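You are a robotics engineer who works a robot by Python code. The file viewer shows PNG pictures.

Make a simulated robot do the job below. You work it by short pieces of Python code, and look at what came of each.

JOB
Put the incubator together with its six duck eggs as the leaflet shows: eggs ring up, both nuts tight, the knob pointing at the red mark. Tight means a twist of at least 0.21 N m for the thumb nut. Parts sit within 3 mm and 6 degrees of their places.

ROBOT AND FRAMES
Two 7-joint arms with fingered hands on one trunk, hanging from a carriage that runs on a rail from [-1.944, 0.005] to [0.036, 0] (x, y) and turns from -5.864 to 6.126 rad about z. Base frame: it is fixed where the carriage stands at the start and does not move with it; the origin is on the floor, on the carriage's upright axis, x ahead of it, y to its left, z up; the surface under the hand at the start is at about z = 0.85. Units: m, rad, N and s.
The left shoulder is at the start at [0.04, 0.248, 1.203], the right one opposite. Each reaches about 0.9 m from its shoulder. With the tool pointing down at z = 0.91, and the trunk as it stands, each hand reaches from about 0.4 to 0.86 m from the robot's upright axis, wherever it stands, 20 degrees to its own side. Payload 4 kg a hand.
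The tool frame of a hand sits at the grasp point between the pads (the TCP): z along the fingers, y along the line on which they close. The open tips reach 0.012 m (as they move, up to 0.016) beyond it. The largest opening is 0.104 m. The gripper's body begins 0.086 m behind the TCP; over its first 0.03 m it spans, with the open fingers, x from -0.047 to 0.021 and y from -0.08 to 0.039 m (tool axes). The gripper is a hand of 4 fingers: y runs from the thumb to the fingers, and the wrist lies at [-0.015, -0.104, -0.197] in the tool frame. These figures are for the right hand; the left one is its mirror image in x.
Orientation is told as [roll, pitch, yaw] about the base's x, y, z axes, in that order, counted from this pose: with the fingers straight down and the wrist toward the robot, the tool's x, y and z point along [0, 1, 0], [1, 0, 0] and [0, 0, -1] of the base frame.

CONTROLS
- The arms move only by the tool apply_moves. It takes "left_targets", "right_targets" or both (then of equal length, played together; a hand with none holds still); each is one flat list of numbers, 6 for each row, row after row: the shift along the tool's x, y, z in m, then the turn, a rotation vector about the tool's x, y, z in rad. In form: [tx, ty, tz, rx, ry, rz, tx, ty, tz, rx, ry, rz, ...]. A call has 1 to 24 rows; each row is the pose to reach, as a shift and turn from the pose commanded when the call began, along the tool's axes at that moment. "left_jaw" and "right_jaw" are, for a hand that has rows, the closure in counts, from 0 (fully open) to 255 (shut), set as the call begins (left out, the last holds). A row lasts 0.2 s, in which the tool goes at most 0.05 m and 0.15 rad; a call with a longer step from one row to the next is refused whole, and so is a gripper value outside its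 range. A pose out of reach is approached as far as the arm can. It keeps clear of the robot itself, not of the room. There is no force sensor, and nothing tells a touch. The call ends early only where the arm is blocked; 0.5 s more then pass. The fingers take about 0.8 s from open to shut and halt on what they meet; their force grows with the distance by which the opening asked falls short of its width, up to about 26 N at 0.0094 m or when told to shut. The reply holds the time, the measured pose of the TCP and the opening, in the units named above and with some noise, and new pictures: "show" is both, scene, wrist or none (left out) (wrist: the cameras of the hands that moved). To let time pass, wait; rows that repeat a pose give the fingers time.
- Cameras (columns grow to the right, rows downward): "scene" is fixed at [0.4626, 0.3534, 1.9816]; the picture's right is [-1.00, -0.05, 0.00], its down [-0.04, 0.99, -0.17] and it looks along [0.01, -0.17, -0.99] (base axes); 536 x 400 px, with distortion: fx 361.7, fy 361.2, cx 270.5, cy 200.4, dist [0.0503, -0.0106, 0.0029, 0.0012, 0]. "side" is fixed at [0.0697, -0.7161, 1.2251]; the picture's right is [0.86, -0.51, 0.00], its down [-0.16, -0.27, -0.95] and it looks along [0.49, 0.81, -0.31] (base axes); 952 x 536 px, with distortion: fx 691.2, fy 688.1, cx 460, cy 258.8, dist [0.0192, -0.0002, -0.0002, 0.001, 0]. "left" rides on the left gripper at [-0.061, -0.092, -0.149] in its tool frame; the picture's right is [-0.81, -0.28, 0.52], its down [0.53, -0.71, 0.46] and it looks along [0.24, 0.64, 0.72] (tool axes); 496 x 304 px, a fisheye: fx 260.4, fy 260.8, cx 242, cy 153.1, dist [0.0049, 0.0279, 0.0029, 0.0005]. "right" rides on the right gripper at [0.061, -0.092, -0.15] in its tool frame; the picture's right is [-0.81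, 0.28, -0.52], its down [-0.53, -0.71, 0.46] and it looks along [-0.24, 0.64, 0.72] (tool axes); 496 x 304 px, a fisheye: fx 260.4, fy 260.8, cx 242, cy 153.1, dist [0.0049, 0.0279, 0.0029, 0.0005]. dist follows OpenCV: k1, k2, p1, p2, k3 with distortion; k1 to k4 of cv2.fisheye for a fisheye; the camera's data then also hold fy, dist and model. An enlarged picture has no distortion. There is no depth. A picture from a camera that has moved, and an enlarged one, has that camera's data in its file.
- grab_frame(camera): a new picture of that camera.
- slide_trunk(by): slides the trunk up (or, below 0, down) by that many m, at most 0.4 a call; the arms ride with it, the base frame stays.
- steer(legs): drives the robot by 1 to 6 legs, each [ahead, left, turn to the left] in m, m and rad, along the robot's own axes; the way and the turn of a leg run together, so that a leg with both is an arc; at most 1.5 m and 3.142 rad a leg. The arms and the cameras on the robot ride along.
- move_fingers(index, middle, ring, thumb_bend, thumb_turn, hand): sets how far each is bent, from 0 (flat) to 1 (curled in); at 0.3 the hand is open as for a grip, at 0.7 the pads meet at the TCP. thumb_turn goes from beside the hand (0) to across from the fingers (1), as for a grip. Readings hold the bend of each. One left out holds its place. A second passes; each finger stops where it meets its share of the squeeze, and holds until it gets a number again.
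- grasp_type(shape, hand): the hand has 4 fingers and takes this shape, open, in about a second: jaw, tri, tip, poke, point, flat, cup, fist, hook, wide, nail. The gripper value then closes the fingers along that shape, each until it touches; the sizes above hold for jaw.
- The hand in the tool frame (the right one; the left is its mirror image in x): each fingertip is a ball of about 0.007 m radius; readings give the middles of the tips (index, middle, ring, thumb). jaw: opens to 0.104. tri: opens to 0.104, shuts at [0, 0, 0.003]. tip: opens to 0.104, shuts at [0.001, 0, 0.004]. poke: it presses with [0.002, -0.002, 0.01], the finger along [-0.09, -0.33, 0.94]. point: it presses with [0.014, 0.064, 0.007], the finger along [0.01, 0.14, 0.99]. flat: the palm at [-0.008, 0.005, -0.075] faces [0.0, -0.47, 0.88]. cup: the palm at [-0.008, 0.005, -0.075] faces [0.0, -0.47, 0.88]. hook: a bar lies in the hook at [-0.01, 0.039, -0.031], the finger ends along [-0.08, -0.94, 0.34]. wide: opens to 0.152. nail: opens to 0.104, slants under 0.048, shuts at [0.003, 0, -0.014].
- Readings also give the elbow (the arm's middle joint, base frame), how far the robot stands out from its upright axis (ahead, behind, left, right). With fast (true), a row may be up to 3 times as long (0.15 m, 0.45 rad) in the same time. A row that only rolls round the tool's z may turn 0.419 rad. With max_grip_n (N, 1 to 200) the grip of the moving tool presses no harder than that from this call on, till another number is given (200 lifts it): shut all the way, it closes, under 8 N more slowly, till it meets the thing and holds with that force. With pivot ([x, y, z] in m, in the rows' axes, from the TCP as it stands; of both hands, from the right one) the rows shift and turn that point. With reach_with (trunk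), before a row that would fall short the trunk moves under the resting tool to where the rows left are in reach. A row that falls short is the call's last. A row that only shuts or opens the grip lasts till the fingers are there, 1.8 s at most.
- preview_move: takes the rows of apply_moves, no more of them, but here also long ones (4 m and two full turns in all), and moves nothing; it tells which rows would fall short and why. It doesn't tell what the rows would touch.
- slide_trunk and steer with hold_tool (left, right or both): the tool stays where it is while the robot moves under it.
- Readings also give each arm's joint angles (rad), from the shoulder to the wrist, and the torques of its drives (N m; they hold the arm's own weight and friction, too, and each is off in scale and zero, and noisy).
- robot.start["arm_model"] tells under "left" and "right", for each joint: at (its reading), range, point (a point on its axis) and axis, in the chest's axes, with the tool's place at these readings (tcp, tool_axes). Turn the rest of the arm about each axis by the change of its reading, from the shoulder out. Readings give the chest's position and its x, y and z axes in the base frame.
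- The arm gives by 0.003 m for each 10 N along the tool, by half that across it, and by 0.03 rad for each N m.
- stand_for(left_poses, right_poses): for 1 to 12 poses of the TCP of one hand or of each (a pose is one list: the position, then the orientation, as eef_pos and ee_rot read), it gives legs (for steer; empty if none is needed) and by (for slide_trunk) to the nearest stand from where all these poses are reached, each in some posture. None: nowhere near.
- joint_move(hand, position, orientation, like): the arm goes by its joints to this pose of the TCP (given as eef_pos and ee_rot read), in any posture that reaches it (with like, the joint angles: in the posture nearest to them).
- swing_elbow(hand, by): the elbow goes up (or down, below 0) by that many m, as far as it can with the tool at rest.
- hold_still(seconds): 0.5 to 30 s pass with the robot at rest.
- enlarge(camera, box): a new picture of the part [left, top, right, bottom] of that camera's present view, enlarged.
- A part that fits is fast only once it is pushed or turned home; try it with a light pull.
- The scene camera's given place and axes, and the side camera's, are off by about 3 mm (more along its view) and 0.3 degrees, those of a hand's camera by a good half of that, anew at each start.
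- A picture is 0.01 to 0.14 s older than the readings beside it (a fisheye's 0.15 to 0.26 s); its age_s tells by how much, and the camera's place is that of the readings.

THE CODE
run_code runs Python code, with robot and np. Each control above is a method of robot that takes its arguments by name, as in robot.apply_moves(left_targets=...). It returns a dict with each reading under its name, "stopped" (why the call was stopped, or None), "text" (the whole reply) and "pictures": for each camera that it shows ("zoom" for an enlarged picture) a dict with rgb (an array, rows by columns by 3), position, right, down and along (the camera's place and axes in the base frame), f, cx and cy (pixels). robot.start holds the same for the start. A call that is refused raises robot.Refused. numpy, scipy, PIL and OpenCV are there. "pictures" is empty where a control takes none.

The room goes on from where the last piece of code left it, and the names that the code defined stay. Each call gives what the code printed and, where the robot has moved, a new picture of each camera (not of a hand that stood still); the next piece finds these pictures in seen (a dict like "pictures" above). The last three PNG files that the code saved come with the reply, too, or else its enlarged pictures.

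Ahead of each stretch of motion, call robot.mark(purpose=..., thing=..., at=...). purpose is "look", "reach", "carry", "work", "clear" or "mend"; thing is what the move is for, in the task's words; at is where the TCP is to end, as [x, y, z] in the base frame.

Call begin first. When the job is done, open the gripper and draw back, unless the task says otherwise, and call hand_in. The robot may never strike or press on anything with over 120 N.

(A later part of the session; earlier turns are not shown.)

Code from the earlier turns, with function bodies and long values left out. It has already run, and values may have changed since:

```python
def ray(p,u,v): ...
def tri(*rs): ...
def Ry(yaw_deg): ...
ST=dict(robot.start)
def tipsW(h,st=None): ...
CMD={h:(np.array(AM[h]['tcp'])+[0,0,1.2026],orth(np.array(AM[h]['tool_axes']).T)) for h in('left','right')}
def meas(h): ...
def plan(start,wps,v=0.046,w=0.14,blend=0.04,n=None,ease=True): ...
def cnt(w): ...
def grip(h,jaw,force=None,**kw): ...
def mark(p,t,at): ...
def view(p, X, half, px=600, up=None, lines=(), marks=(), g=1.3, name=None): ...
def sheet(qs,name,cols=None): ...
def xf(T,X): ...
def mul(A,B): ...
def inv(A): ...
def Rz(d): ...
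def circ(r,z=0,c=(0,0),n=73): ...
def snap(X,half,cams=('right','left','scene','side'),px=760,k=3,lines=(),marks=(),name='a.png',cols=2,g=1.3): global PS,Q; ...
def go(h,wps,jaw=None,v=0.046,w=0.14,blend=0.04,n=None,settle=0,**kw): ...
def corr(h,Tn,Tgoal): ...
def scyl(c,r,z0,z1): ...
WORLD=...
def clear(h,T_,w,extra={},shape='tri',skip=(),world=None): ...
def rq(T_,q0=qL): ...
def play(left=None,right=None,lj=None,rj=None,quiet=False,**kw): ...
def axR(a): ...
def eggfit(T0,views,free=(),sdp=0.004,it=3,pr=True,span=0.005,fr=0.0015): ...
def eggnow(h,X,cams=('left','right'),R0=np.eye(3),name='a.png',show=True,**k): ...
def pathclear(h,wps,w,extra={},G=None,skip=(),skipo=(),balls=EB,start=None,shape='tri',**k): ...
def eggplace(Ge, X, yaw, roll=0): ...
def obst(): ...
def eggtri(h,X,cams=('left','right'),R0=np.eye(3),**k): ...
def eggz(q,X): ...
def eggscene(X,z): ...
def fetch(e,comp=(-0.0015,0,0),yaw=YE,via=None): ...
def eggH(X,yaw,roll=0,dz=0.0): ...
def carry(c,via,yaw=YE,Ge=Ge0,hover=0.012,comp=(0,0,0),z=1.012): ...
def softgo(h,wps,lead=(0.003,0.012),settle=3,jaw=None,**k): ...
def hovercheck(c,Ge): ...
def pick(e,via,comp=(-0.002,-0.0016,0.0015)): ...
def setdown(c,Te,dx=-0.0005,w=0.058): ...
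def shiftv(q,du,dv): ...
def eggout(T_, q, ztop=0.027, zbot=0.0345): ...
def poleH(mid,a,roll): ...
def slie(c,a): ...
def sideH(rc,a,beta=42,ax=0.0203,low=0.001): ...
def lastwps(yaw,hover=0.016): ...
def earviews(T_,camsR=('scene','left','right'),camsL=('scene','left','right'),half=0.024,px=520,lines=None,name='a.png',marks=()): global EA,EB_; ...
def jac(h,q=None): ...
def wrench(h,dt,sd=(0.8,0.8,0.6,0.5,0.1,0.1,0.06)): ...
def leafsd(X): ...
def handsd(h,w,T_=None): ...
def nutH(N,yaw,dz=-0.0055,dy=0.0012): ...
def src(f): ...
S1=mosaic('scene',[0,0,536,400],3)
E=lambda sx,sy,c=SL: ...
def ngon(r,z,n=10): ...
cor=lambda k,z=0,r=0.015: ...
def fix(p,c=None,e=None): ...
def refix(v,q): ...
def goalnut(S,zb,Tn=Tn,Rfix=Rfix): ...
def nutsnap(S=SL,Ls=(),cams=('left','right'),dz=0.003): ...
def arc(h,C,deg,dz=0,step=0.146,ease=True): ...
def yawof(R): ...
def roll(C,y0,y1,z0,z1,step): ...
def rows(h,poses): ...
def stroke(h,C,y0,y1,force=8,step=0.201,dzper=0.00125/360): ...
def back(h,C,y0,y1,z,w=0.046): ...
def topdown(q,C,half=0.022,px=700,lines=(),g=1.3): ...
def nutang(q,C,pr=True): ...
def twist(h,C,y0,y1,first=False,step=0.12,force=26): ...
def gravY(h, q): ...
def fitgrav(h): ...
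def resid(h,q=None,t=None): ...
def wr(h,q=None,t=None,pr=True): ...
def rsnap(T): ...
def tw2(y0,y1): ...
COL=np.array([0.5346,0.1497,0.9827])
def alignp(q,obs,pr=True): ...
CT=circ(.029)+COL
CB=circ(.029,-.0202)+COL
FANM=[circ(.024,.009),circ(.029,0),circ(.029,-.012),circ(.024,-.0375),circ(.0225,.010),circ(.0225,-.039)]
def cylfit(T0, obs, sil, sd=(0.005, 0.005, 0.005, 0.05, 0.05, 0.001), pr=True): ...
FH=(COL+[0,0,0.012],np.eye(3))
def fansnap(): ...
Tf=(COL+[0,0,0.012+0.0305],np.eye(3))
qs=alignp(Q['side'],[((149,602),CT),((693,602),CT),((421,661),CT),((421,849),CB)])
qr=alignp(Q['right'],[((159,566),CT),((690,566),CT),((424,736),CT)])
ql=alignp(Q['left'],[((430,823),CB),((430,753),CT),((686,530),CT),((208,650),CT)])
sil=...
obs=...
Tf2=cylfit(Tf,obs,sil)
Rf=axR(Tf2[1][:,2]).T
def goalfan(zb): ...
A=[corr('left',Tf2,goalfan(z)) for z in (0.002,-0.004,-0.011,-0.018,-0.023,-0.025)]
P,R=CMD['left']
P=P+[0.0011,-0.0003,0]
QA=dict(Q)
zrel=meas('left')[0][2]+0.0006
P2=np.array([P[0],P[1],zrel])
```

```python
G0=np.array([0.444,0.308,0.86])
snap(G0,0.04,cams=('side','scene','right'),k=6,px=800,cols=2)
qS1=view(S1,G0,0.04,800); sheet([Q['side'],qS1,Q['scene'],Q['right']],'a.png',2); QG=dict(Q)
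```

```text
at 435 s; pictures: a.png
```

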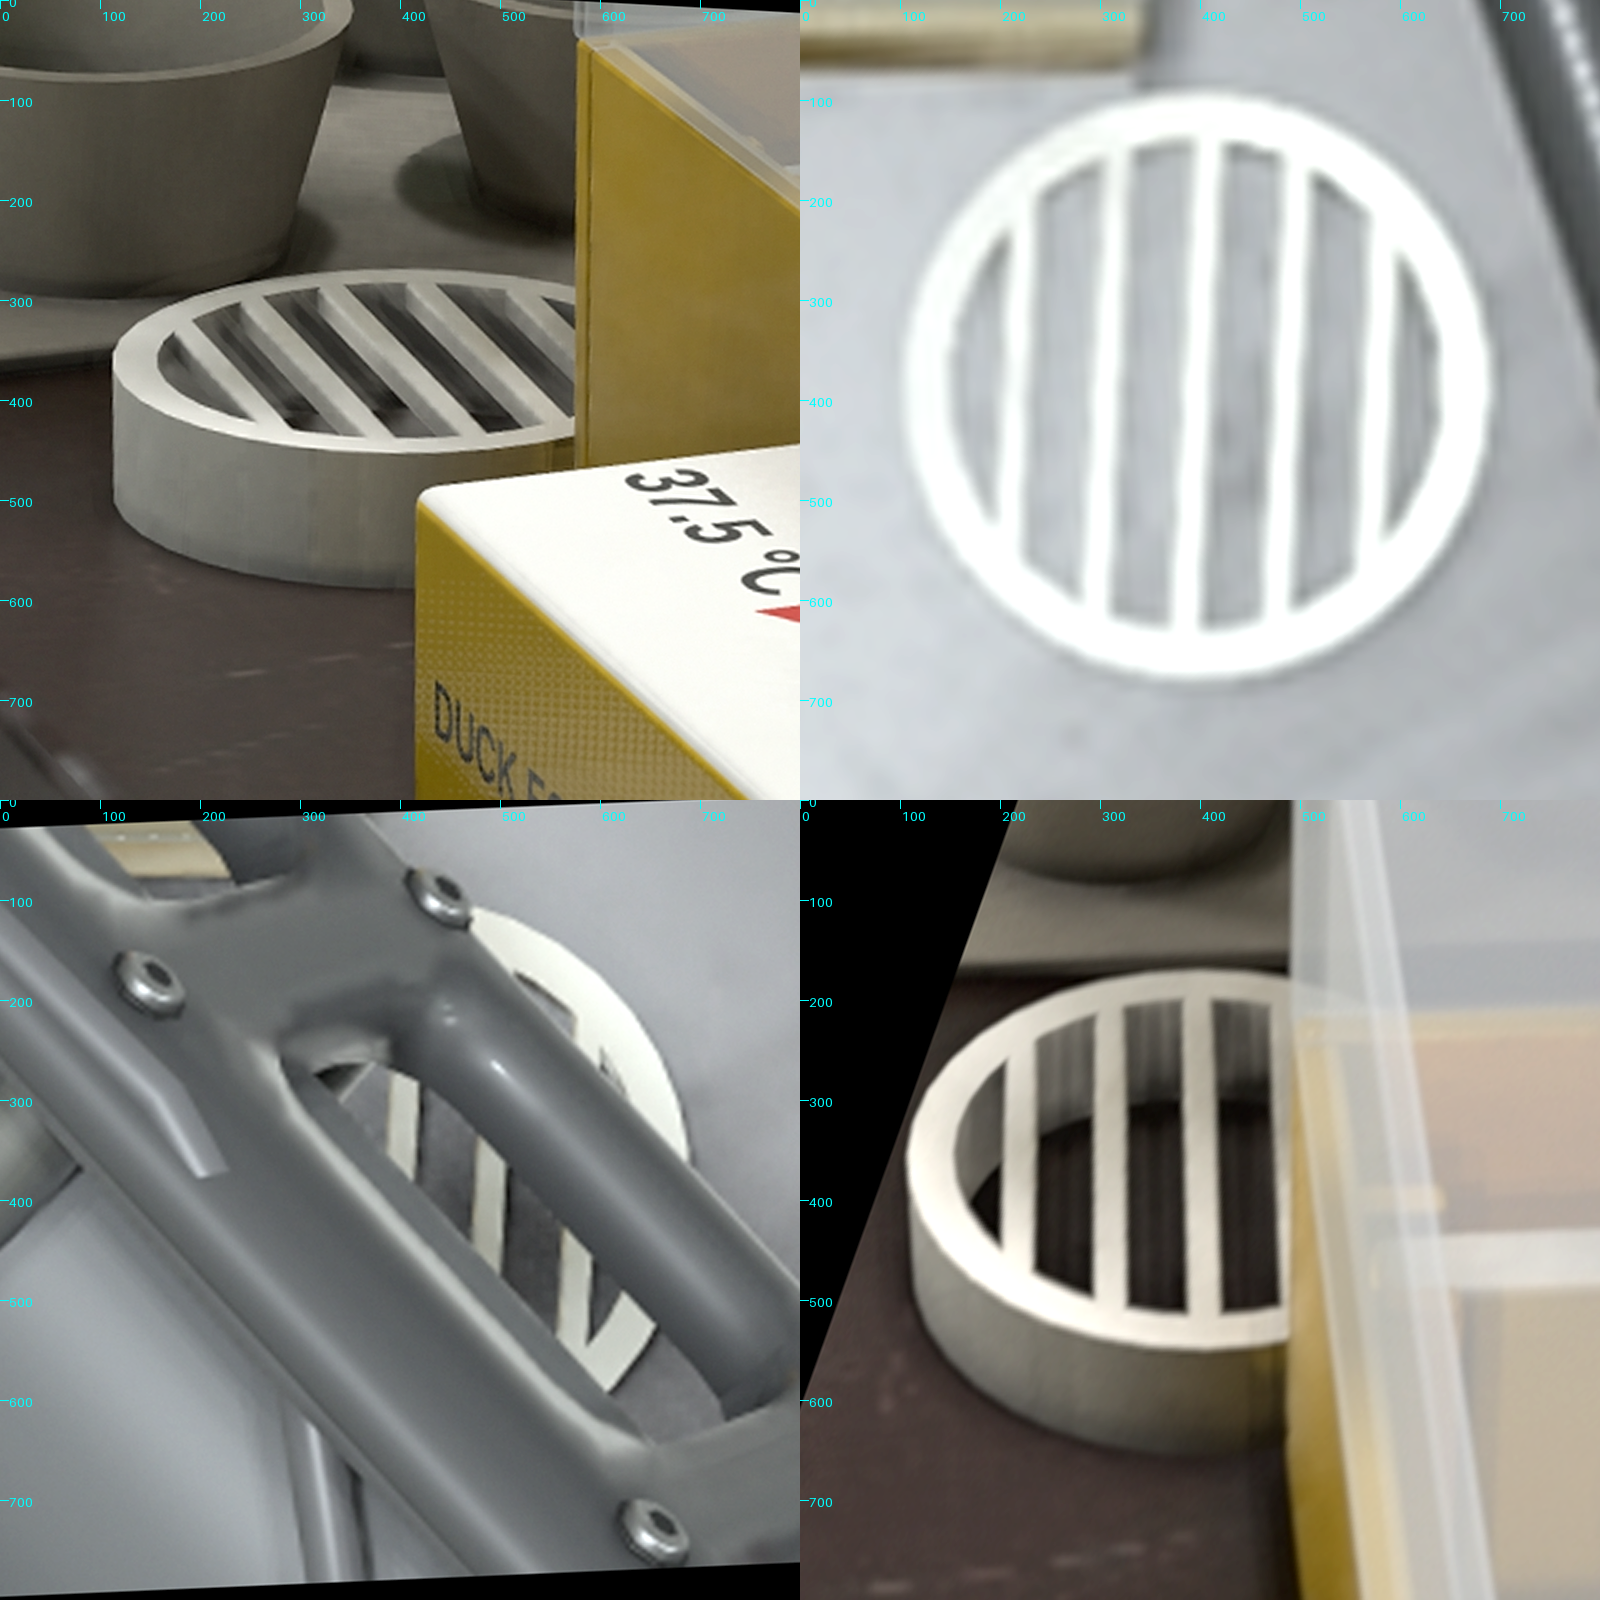

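```python
Gt,e=tri(ray(qS1,399,385),ray(QG['side'],402,360)); print(Gt,e)
GRI=np.array([Gt[0],Gt[1],0.8645])
GRM=[circ(.029,0),circ(.029,-.0145),circ(.0245,0)]
WORLD['fan']=lambda X:np.minimum(scyl(COL,.029,.9827,.9947)(X),scyl(COL,.024,.99,1.005)(X))
def griH(yaw): return (GRI+[0,0,-0.0052+0.0036]+0.0008*Ry(yaw)[:,1],Ry(yaw))
for y in (-10,0,10,20,30,40):
    H_=griH(y); print(y,clear('left',H_,0.072,skip=('table','grille')),clear('left',(H_[0]+[0,0,.04],H_[1]),0.072,skip=('table','grille')),rq(H_,ST['left_joint angles']))
```

```text
[0.444  0.3068 0.8646] [0.00021066521112468492, 0.00021066521112460311]
-10 (2.7, 'base') (2.7, 'lid') (0, [1.89, 1.51, -2.38, 2.34, 0.64, -0.78, 1.04])
0 (8.8, 'lid') (11.3, 'lid') (0, [1.86, 1.47, -2.37, 2.37, 0.54, -0.91, 1.3])
10 (11.2, 'lid') (17.6, 'studL') (0, [1.84, 1.4, -2.35, 2.38, 0.5, -1.05, 1.53])
20 (11.7, 'lid') (20.8, 'earL') (0, [1.81, 1.33, -2.33, 2.38, 0.51, -1.19, 1.73])
30 (10.7, 'carton') (20.9, 'carton') (0, [1.79, 1.25, -2.31, 2.37, 0.56, -1.32, 1.92])
40 (5.3, 'carton') (17.0, 'carton') (0, [1.77, 1.17, -2.28, 2.35, 0.63, -1.43, 2.09])
at 435 s; pictures: none, as the robot has not moved
```

```python
P,R=CMD['left']; P=P+[0.0006,-0.0004,0]
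mark('carry','fan',P+[0,0,-0.003])
play(left=[(P+[0,0,-0.002],R),(P+[0,0,-0.0035],R)],quiet=True)
P,R=CMD['left']; Hg=griH(15)
pl=[(P,R),(P+[0,0,0.005],R)]; pl+=plan(pl[-1],[(P+[0,0,0.05],Ry(-86)),(np.array([0.47,0.28,1.04]),Ry(-20)),(np.array([0.444,0.311,0.97]),Ry(12)),(Hg[0]+[0,0.001,0.04],Hg[1]),(Hg[0]+[0,0.001,0.018],Hg[1])],blend=0.03); pl+=[pl[-1]]*2
print(len(pl),[clear('left',T_,0.072) for T_ in pl])
mark('reach','grille',Hg[0])
play(left=pl,lj=cnt(0.072))
tw=tipsW('left'); print(np.round((meas('left')[0]-Hg[0])*1000,1))
snap(GRI,0.055,cams=('left','scene','right','side'),k=4,lines=[m+GRI for m in GRM],marks=[tw[0],tw[1],tw[3]]);
snap(COL+[0,0,0.005],0.04,cams=('side','scene'),k=6,px=700,lines=[xf(FH,m) for m in FANM[:3]],name='b.png');
```

```text
20 [(5.3, 'fan'), (5.3, 'fan'), (15.5, 'fan'), (23.0, 'fan'), (22.4, 'fan'), (22.5, 'fan'), (22.6, 'fan'), (27.0, 'fan'), (39.4, 'fan'), (56.2, 'fan'), (50.2, 'studL'), (39.0, 'studL'), (24.8, 'studL'), (17.6, 'studL'), (21.9, 'earL'), (16.2, 'earL'), (20.0, 'studL'), (9.8, 'grille'), (9.8, 'grille'), (9.8, 'grille')]
left t 440.2 P [0.4462 0.3093 0.8813] rpy [-0.2  0.  15. ] err mm [1.4 1.3 0.4] deg [-0.17 -0.04  0.01] w 0.0718 q [1.672, 1.424, -2.145, 2.4, 0.531, -1.143, 1.553]
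   tips [[-0.0096, 0.0429, 0.0044], [0.0092, 0.0441, 0.0038], [0.0247, -0.0064, -0.0565], [-0.0002, -0.0443, 0.0033]] bend [0.42, 0.42, 0.95, 0.43, 0.99] tq [7.36, -1.14, 6.49, 2.2, -0.43, 0.19, -0.12]
[ 1.4  2.3 18.4]
at 440 s; pictures: scene, left, side, a.png, b.png
```

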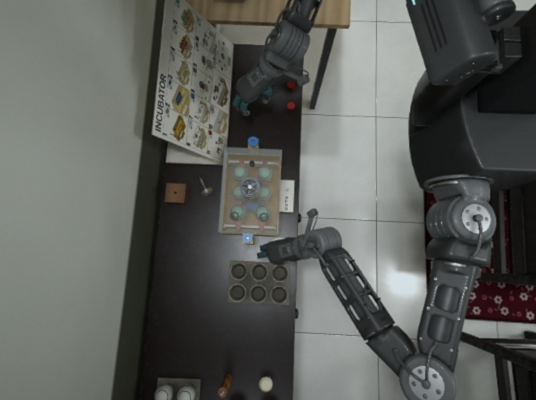

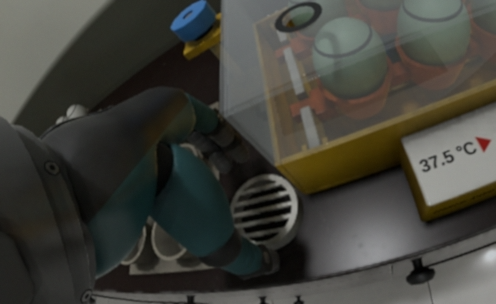

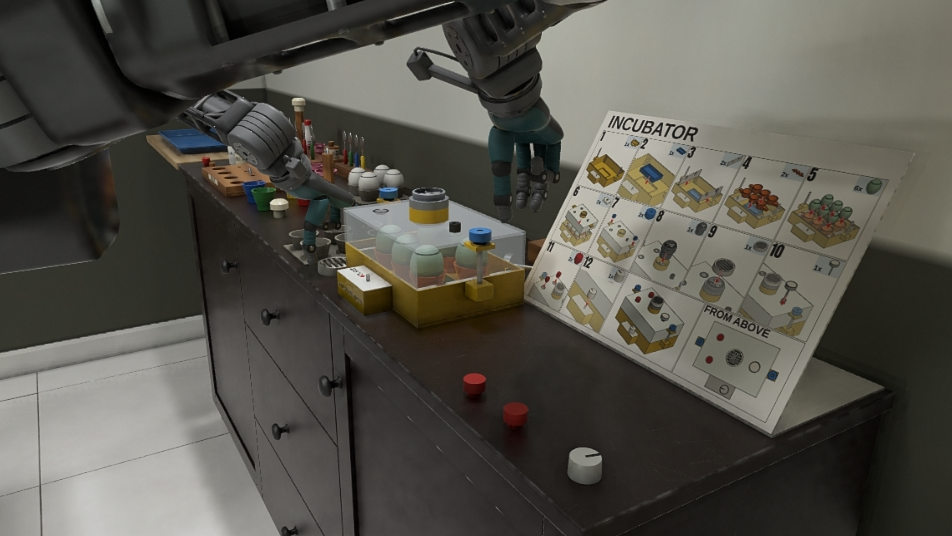

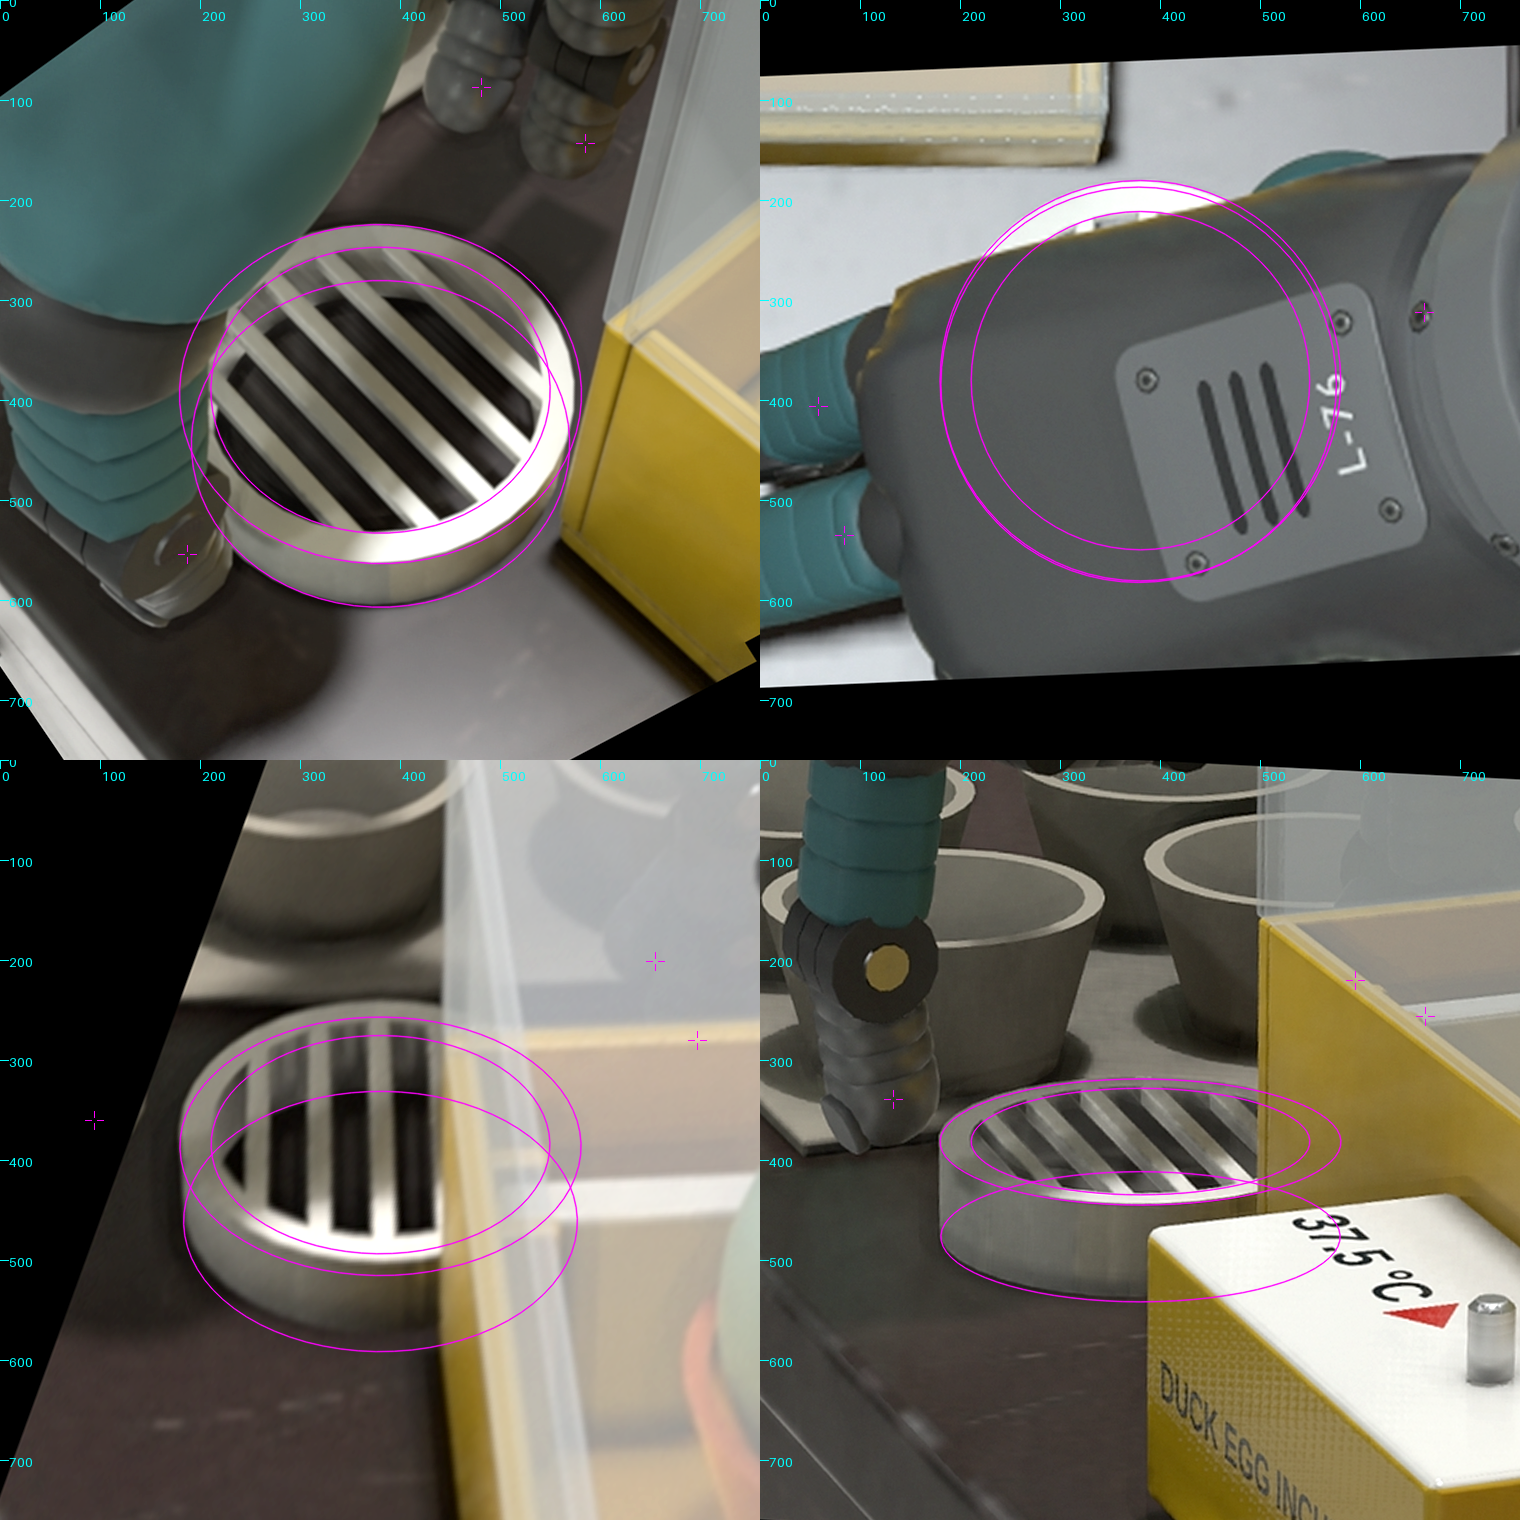

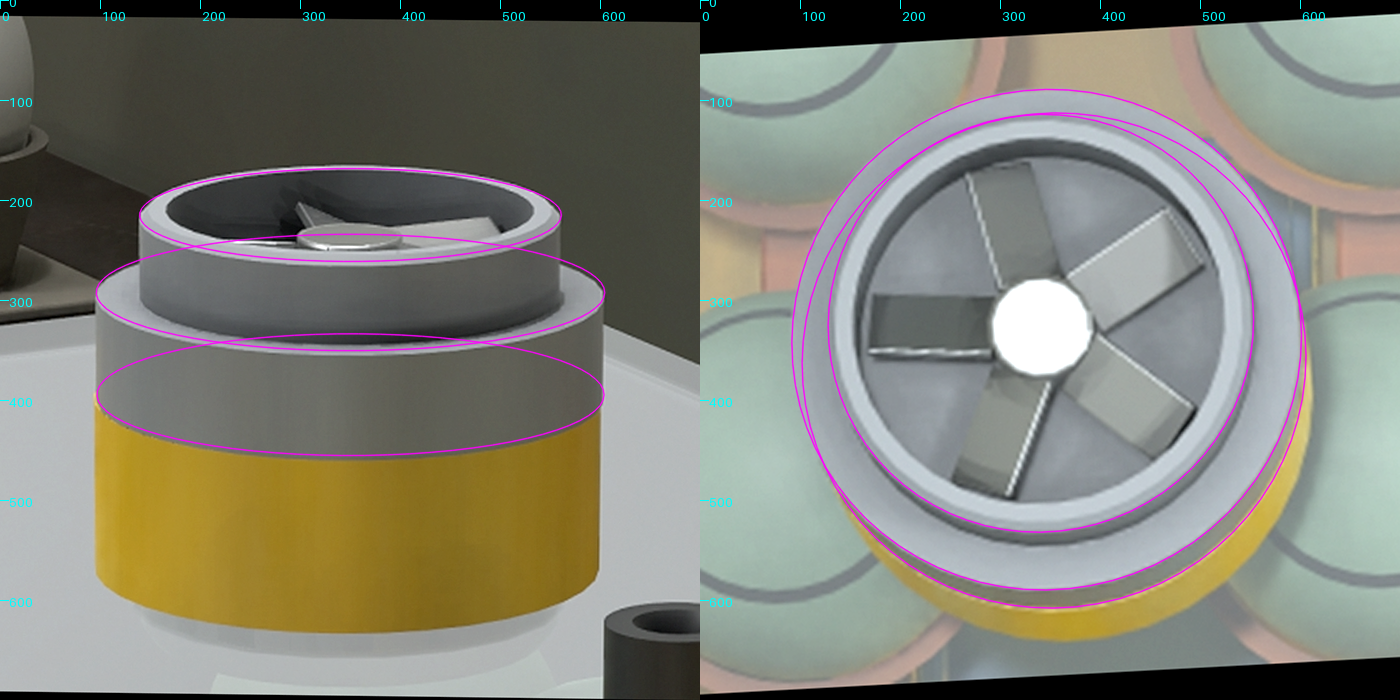

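```python
Hg=(Hg[0]+[0,0,0.0012],Hg[1])
go('left',[(Hg[0]+[-0.0007,-0.0008,-0.0002],Hg[1])],v=0.012,settle=1)
d_=meas('left')[0]-Hg[0]; print(np.round(d_*1000,1))
if np.linalg.norm(d_[:2])<0.003 and abs(d_[2])<0.0016:
    grip('left',255,14)
tw=tipsW('left'); print(tw)
snap(GRI,0.048,cams=('left','side','right'),k=4,px=600,lines=[m+GRI for m in GRM],marks=[tw[0],tw[1],tw[3]],cols=3);
```

```text
left t 441.0 P [0.4434 0.3052 0.8648] rpy [-0.2  0.1 15. ] err mm [-0.7 -1.   0.9] deg [-0.2   0.07  0.01] w 0.0718 q [1.63, 1.395, -2.159, 2.382, 0.476, -1.131, 1.604]
   tips [[-0.0096, 0.0429, 0.0044], [0.0092, 0.0441, 0.0038], [0.0247, -0.0064, -0.0565], [-0.0002, -0.0443, 0.0033]] bend [0.42, 0.42, 0.95, 0.43, 0.99] tq [7.62, -0.84, 6.68, 1.96, -0.44, 0.21, -0.06]
[-1.4 -1.8  0.7]
left t 442.3 P [0.4439 0.3054 0.8653] rpy [-0.2  0.  15. ] err mm [-0.2 -0.8  1.4] deg [-0.17 -0.04  0.01] w 0.0512 q [1.632, 1.395, -2.157, 2.382, 0.478, -1.131, 1.602]
   tips [[-0.0098, 0.0328, 0.0037], [0.0088, 0.0328, 0.0045], [0.0251, -0.0069, -0.0563], [0.0014, -0.0337, 0.0028]] bend [0.5, 0.5, 0.96, 0.5, 1.0] tq [7.57, -0.92, 6.49, 2.04, -0.52, 0.11, -0.02]
[[0.4781 0.3044 0.8616]
 [0.4733 0.3224 0.8608]
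 [0.4307 0.328  0.9215]
 [0.411  0.298  0.8625]]
at 442 s; pictures: scene, left, side, a.png
```

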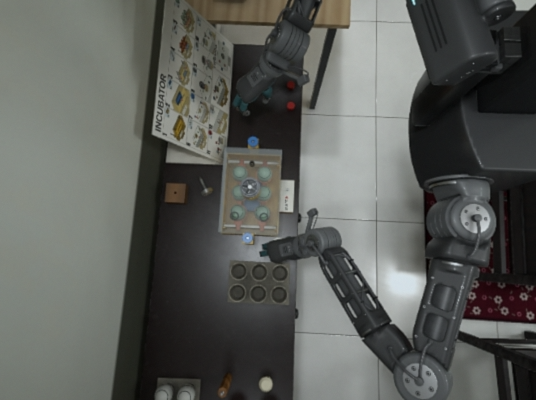

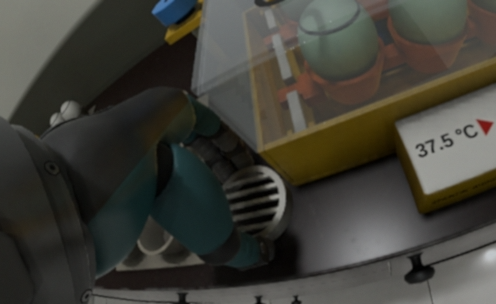

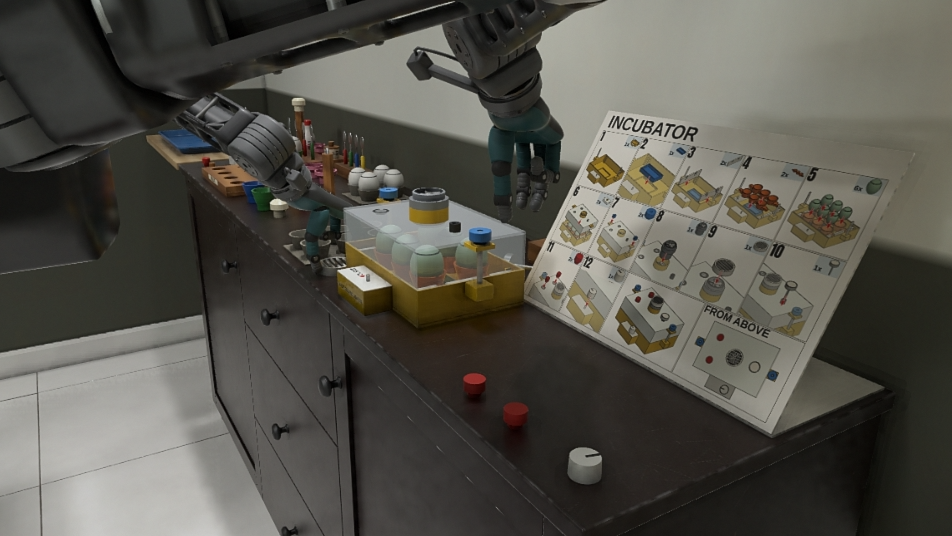

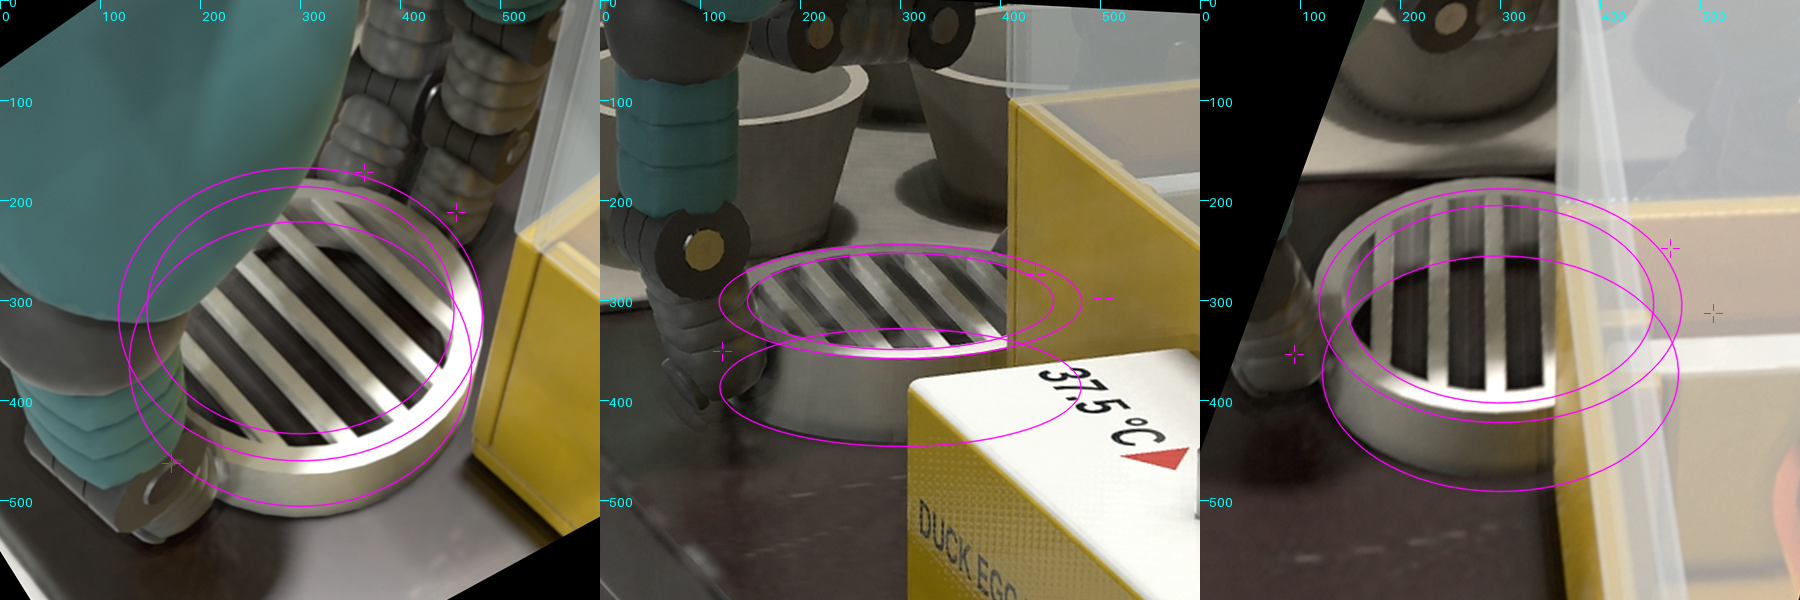

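```python
GG=mul(inv(meas('left')),(GRI,Rz(-2.6)))
FT=COL+[0,0,0.022]     # top of the fan
Tg=(FT+[0,0,0.0145+0.007],np.eye(3)); Hh=mul(Tg,inv(GG)); Hh=(Hh[0],Ry(17.6))
P,R=CMD['left']
p=[(P+[0,0.0005,0.001],R),(P+[-0.001,0.003,0.005],R),(P+[-0.002,0.007,0.018],R)]
wps=[(np.array([0.44,0.316,0.99]),R),(np.array([0.47,0.26,1.05]),Ry(16)),(Hh[0]+[0,0.01,0.028],Hh[1]),(Hh[0]+[0,0,0.010],Hh[1]),Hh]
GB=np.array([[0.022*np.cos(a),0.022*np.sin(a),-0.0072,0.0075] for a in np.arange(0,6.28,.3)])
pathclear('left',wps,0.051,G=GG,balls=GB,skip=('grille',),skipo=('grille','table'),blend=0.03,start=p[-1])
WORLD.pop('grille')
p+=plan(p[-1],wps,blend=0.03); p+=[p[-1]]*3
mark('carry','grille',FT+[0,0,0.004])
play(left=p)
Tg=mul(meas('left'),GG); print(np.round((Tg[0]-FT)*1000,1))
FM=[xf(FH,m) for m in FANM[:3]]
snap(FT+[0,0,0.004],0.045,cams=('left','side','right','scene'),k=6,px=850,lines=[]);
```

```text
clear hand (12.1, 'fan', 34) load (6.4, 'fan', 34) of 35
left t 445.5 P [0.5322 0.1494 1.0283] rpy [ 0.3 -0.1 17.4] err mm [-2.4  1.1  1.3] deg [ 0.31 -0.02 -0.24] w 0.048 q [1.859, 0.803, -1.826, 2.154, 1.065, -1.484, 1.691]
   tips [[-0.0087, 0.0324, 0.0037], [0.0089, 0.0316, 0.0044], [0.0249, -0.0048, -0.0669], [0.0014, -0.0337, 0.0028]] bend [0.51, 0.52, 1.0, 0.52, 1.0] tq [13.26, -1.08, 7.76, -1.25, -0.65, 0.1, 0.0]
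[-2.4  1.1 22.8]
at 446 s; pictures: scene, left, side, a.png
```

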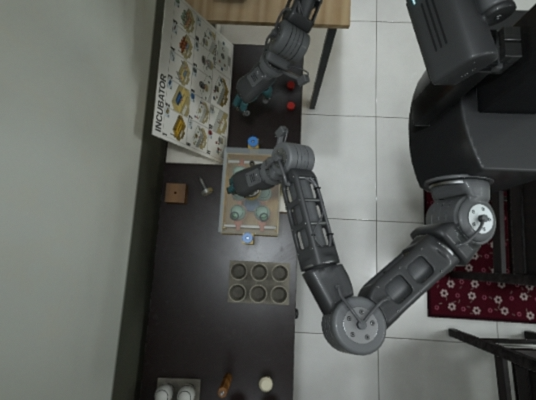

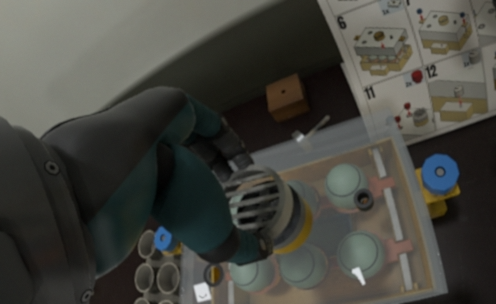

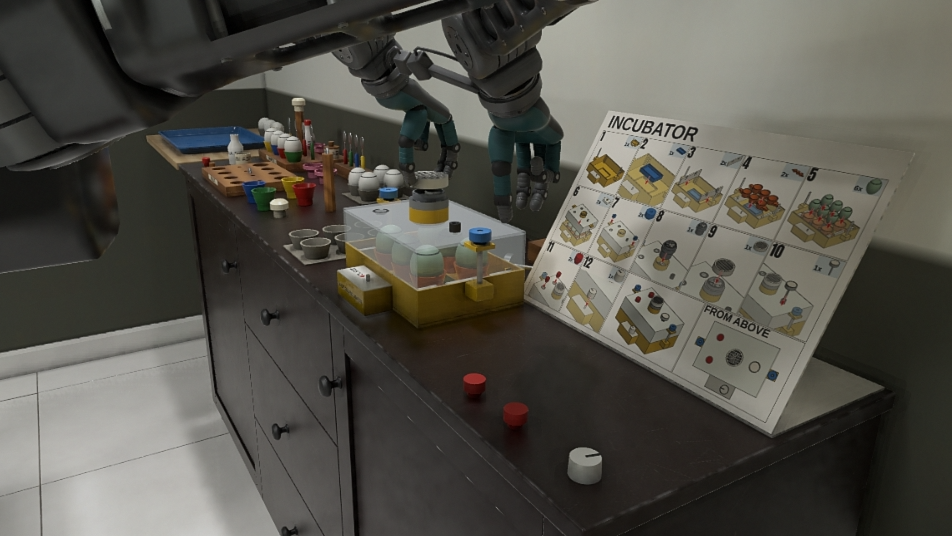

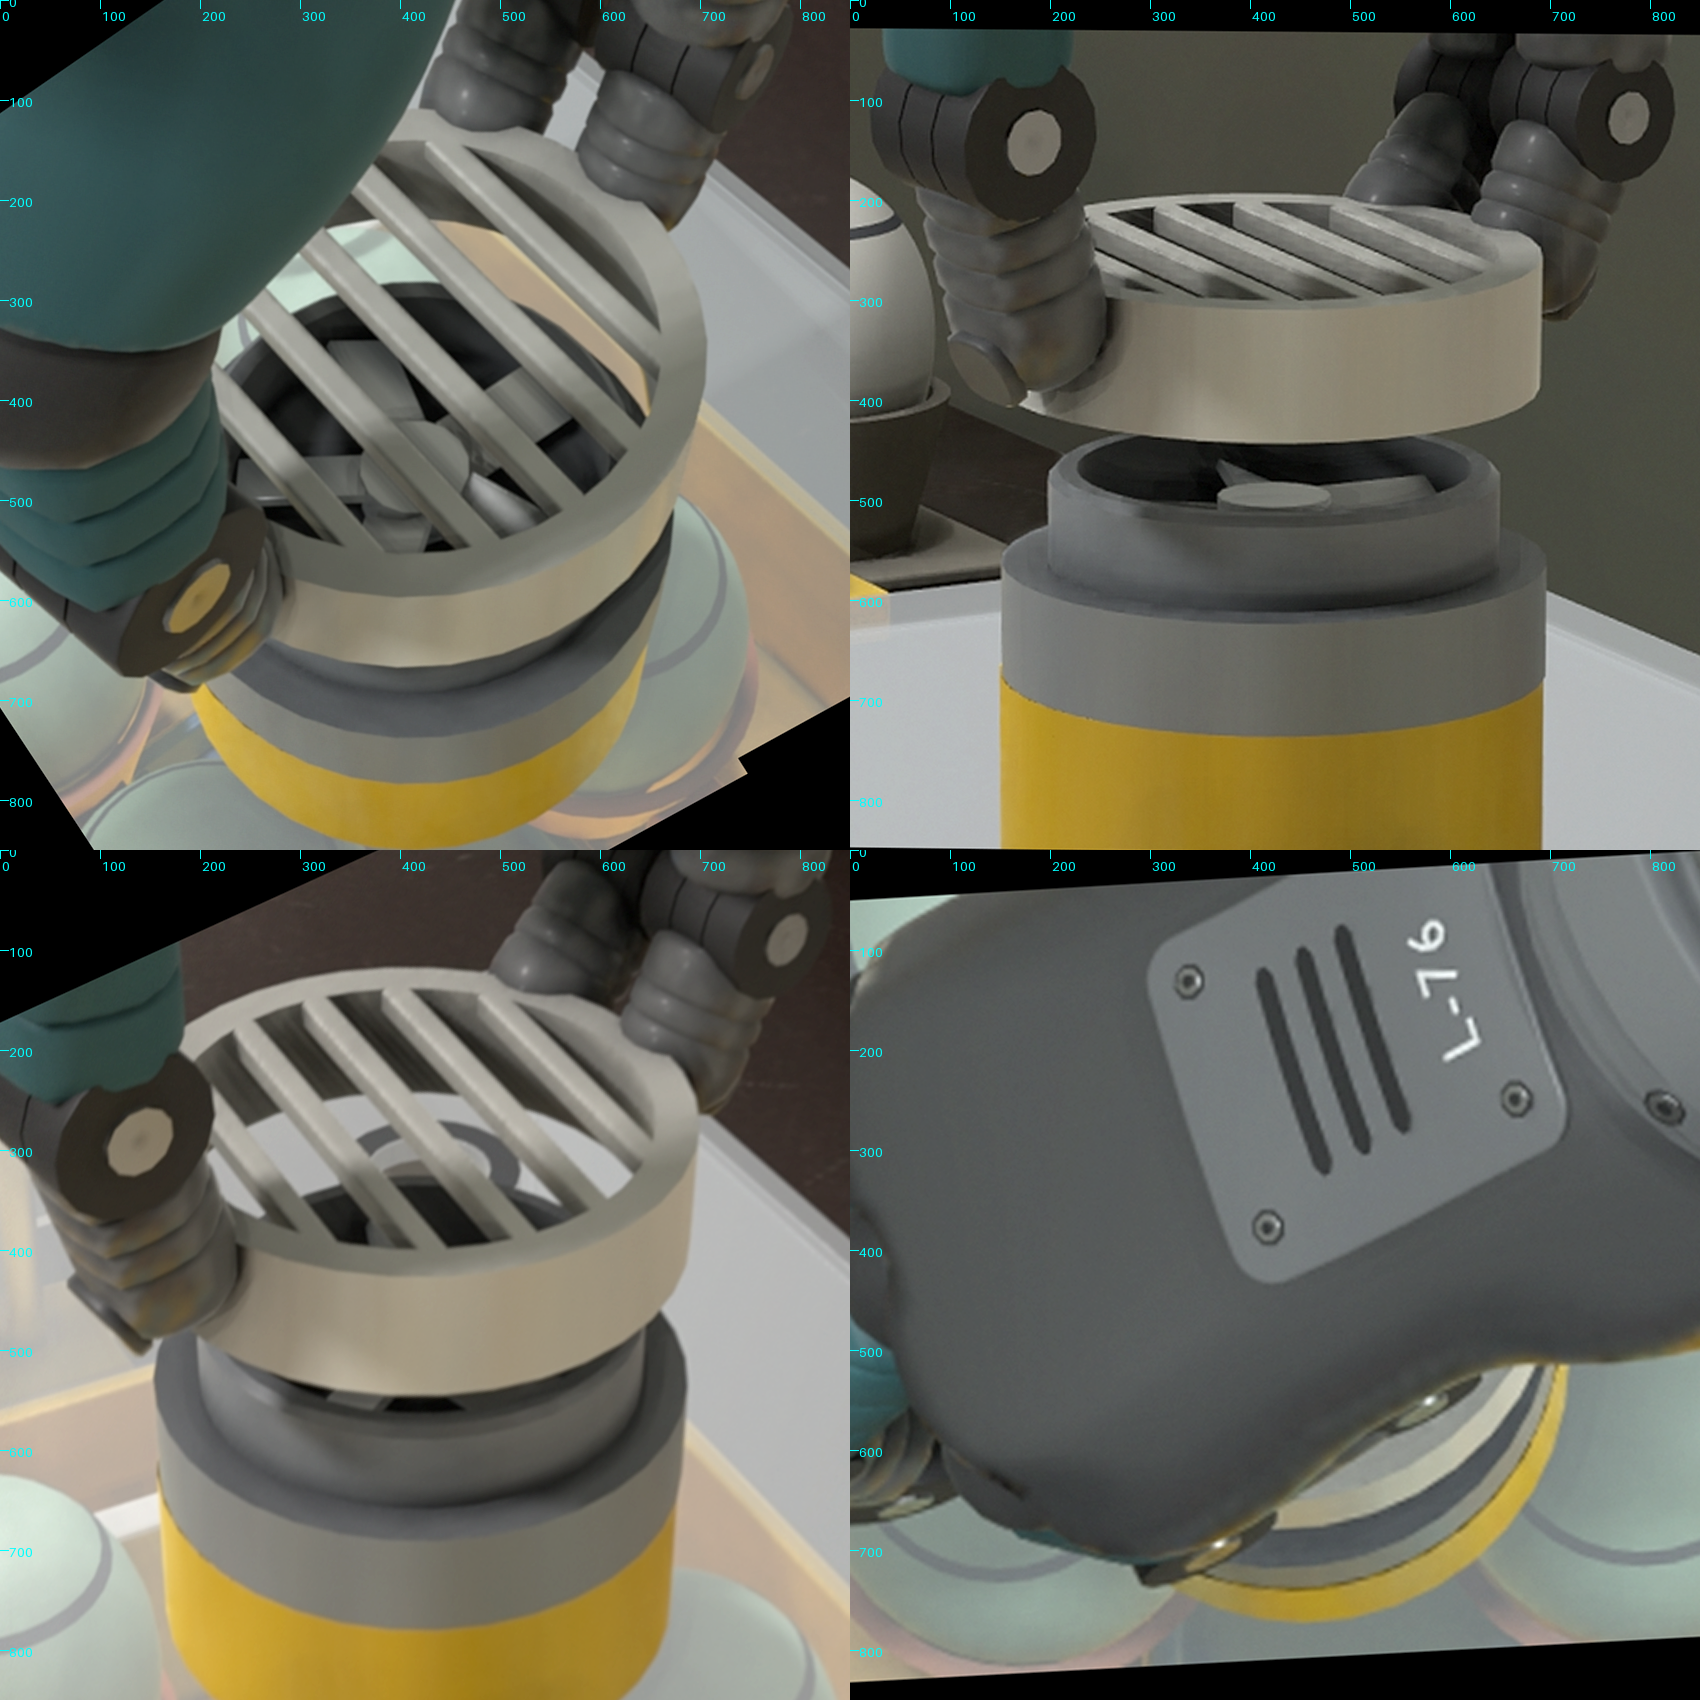

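```python
F1,F2=FM[1],FM[2]
qs=alignp(Q['side'],[((151,562),F1),((696,562),F1),((423,624),F1),((423,737),F2)])
qr=alignp(Q['right'],[((153,530),F1),((687,530),F1),((420,690),F1),((420,780),F2)])
ql=alignp(Q['left'],[((410,738),F1),((410,784),F2),((260,697),F1),((250,735),F2),((600,715),F2),((620,650),F1)])
qc=alignp(Q['scene'],[((470,738),F2),((712,550),F2),((640,668),F2)])
GRM=[circ(.029,0),circ(.029,-.0142),circ(.0245,0),np.array([[0,-.0245,0],[0,.0245,0]])]
sil=[(qs,(692,270),.029),(qs,(690,385),.029),(qr,(699,270),.029),(ql,(707,340),.029)]
obs=[(qs,(420,194),GRM[0]),(qs,(430,309),GRM[0]),(qs,(430,443),GRM[1]),(qs,(200,412),GRM[1]),(qs,(650,420),GRM[1]),(qs,(300,302),GRM[0]),(qs,(620,294),GRM[0]),
 (qr,(420,117),GRM[0]),(qr,(420,425),GRM[0]),(qr,(420,546),GRM[1]),(qr,(250,512),GRM[1]),(qr,(620,497),GRM[1]),(qr,(250,143),GRM[0]),(qr,(620,378),GRM[0]),
 (ql,(410,597),GRM[0]),(ql,(410,667),GRM[1]),(ql,(410,553),GRM[2]),(ql,(663,340),GRM[2]),(ql,(410,108),GRM[0]),(ql,(600,606),GRM[1]),
 (ql,(312,240),GRM[3]),(ql,(570,502),GRM[3]),(qr,(312,158),GRM[3]),(qr,(522,385),GRM[3]),(qc,(480,676),GRM[1]),(qc,(660,575),GRM[1])]
Tg2=cylfit(Tg,obs,sil,sd=(.005,.005,.005,.05,.05,.1))
print('bottom-fan top',np.round((xf(Tg2,[0,0,-.0142])-FT)*1000,1),'yaw',np.degrees(np.arctan2(Tg2[1][1,0],Tg2[1][0,0])))
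sheet([view(q_,FT+[0,0,0.004],0.045,800,lines=[xf(Tg2,m) for m in GRM]+FM[1:]) for q_ in(ql,qs,qr,qc)],'a.png',2)
```

```text
side shift px [-1.6  6.2] res [-0.6 -0.6 -0.1  0.2]
right shift px [ -5.  -14.2] res [-0.4 -0.4 -0.4  0.4]
left shift px [-12.1   6.5] res [-1.4 -1.6  0.2  2.1  2.5 -0.8]
scene shift px [15.5  2.6] res [-0.7 -0.9  1.4]
fit [0.5332 0.149  1.0284] axis [ 0.0009 -0.0071  1.    ] res [ 0.8  0.1 -0.2 -2.2  1.  -0.3  0.8  0.3 -0.1  0.2 -0.9  1.1  0.3  0.2  0.3 -0.1  0.4  0.8  0.3  0.5 -0.8 -0.8 -1.2 -0.7 -0.9 -1.4  1.   0.5  0.6 -3.6]
bottom-fan top [-1.4 -0.6  9.5] yaw -1.5266820619512402
at 446 s; pictures: a.png
```

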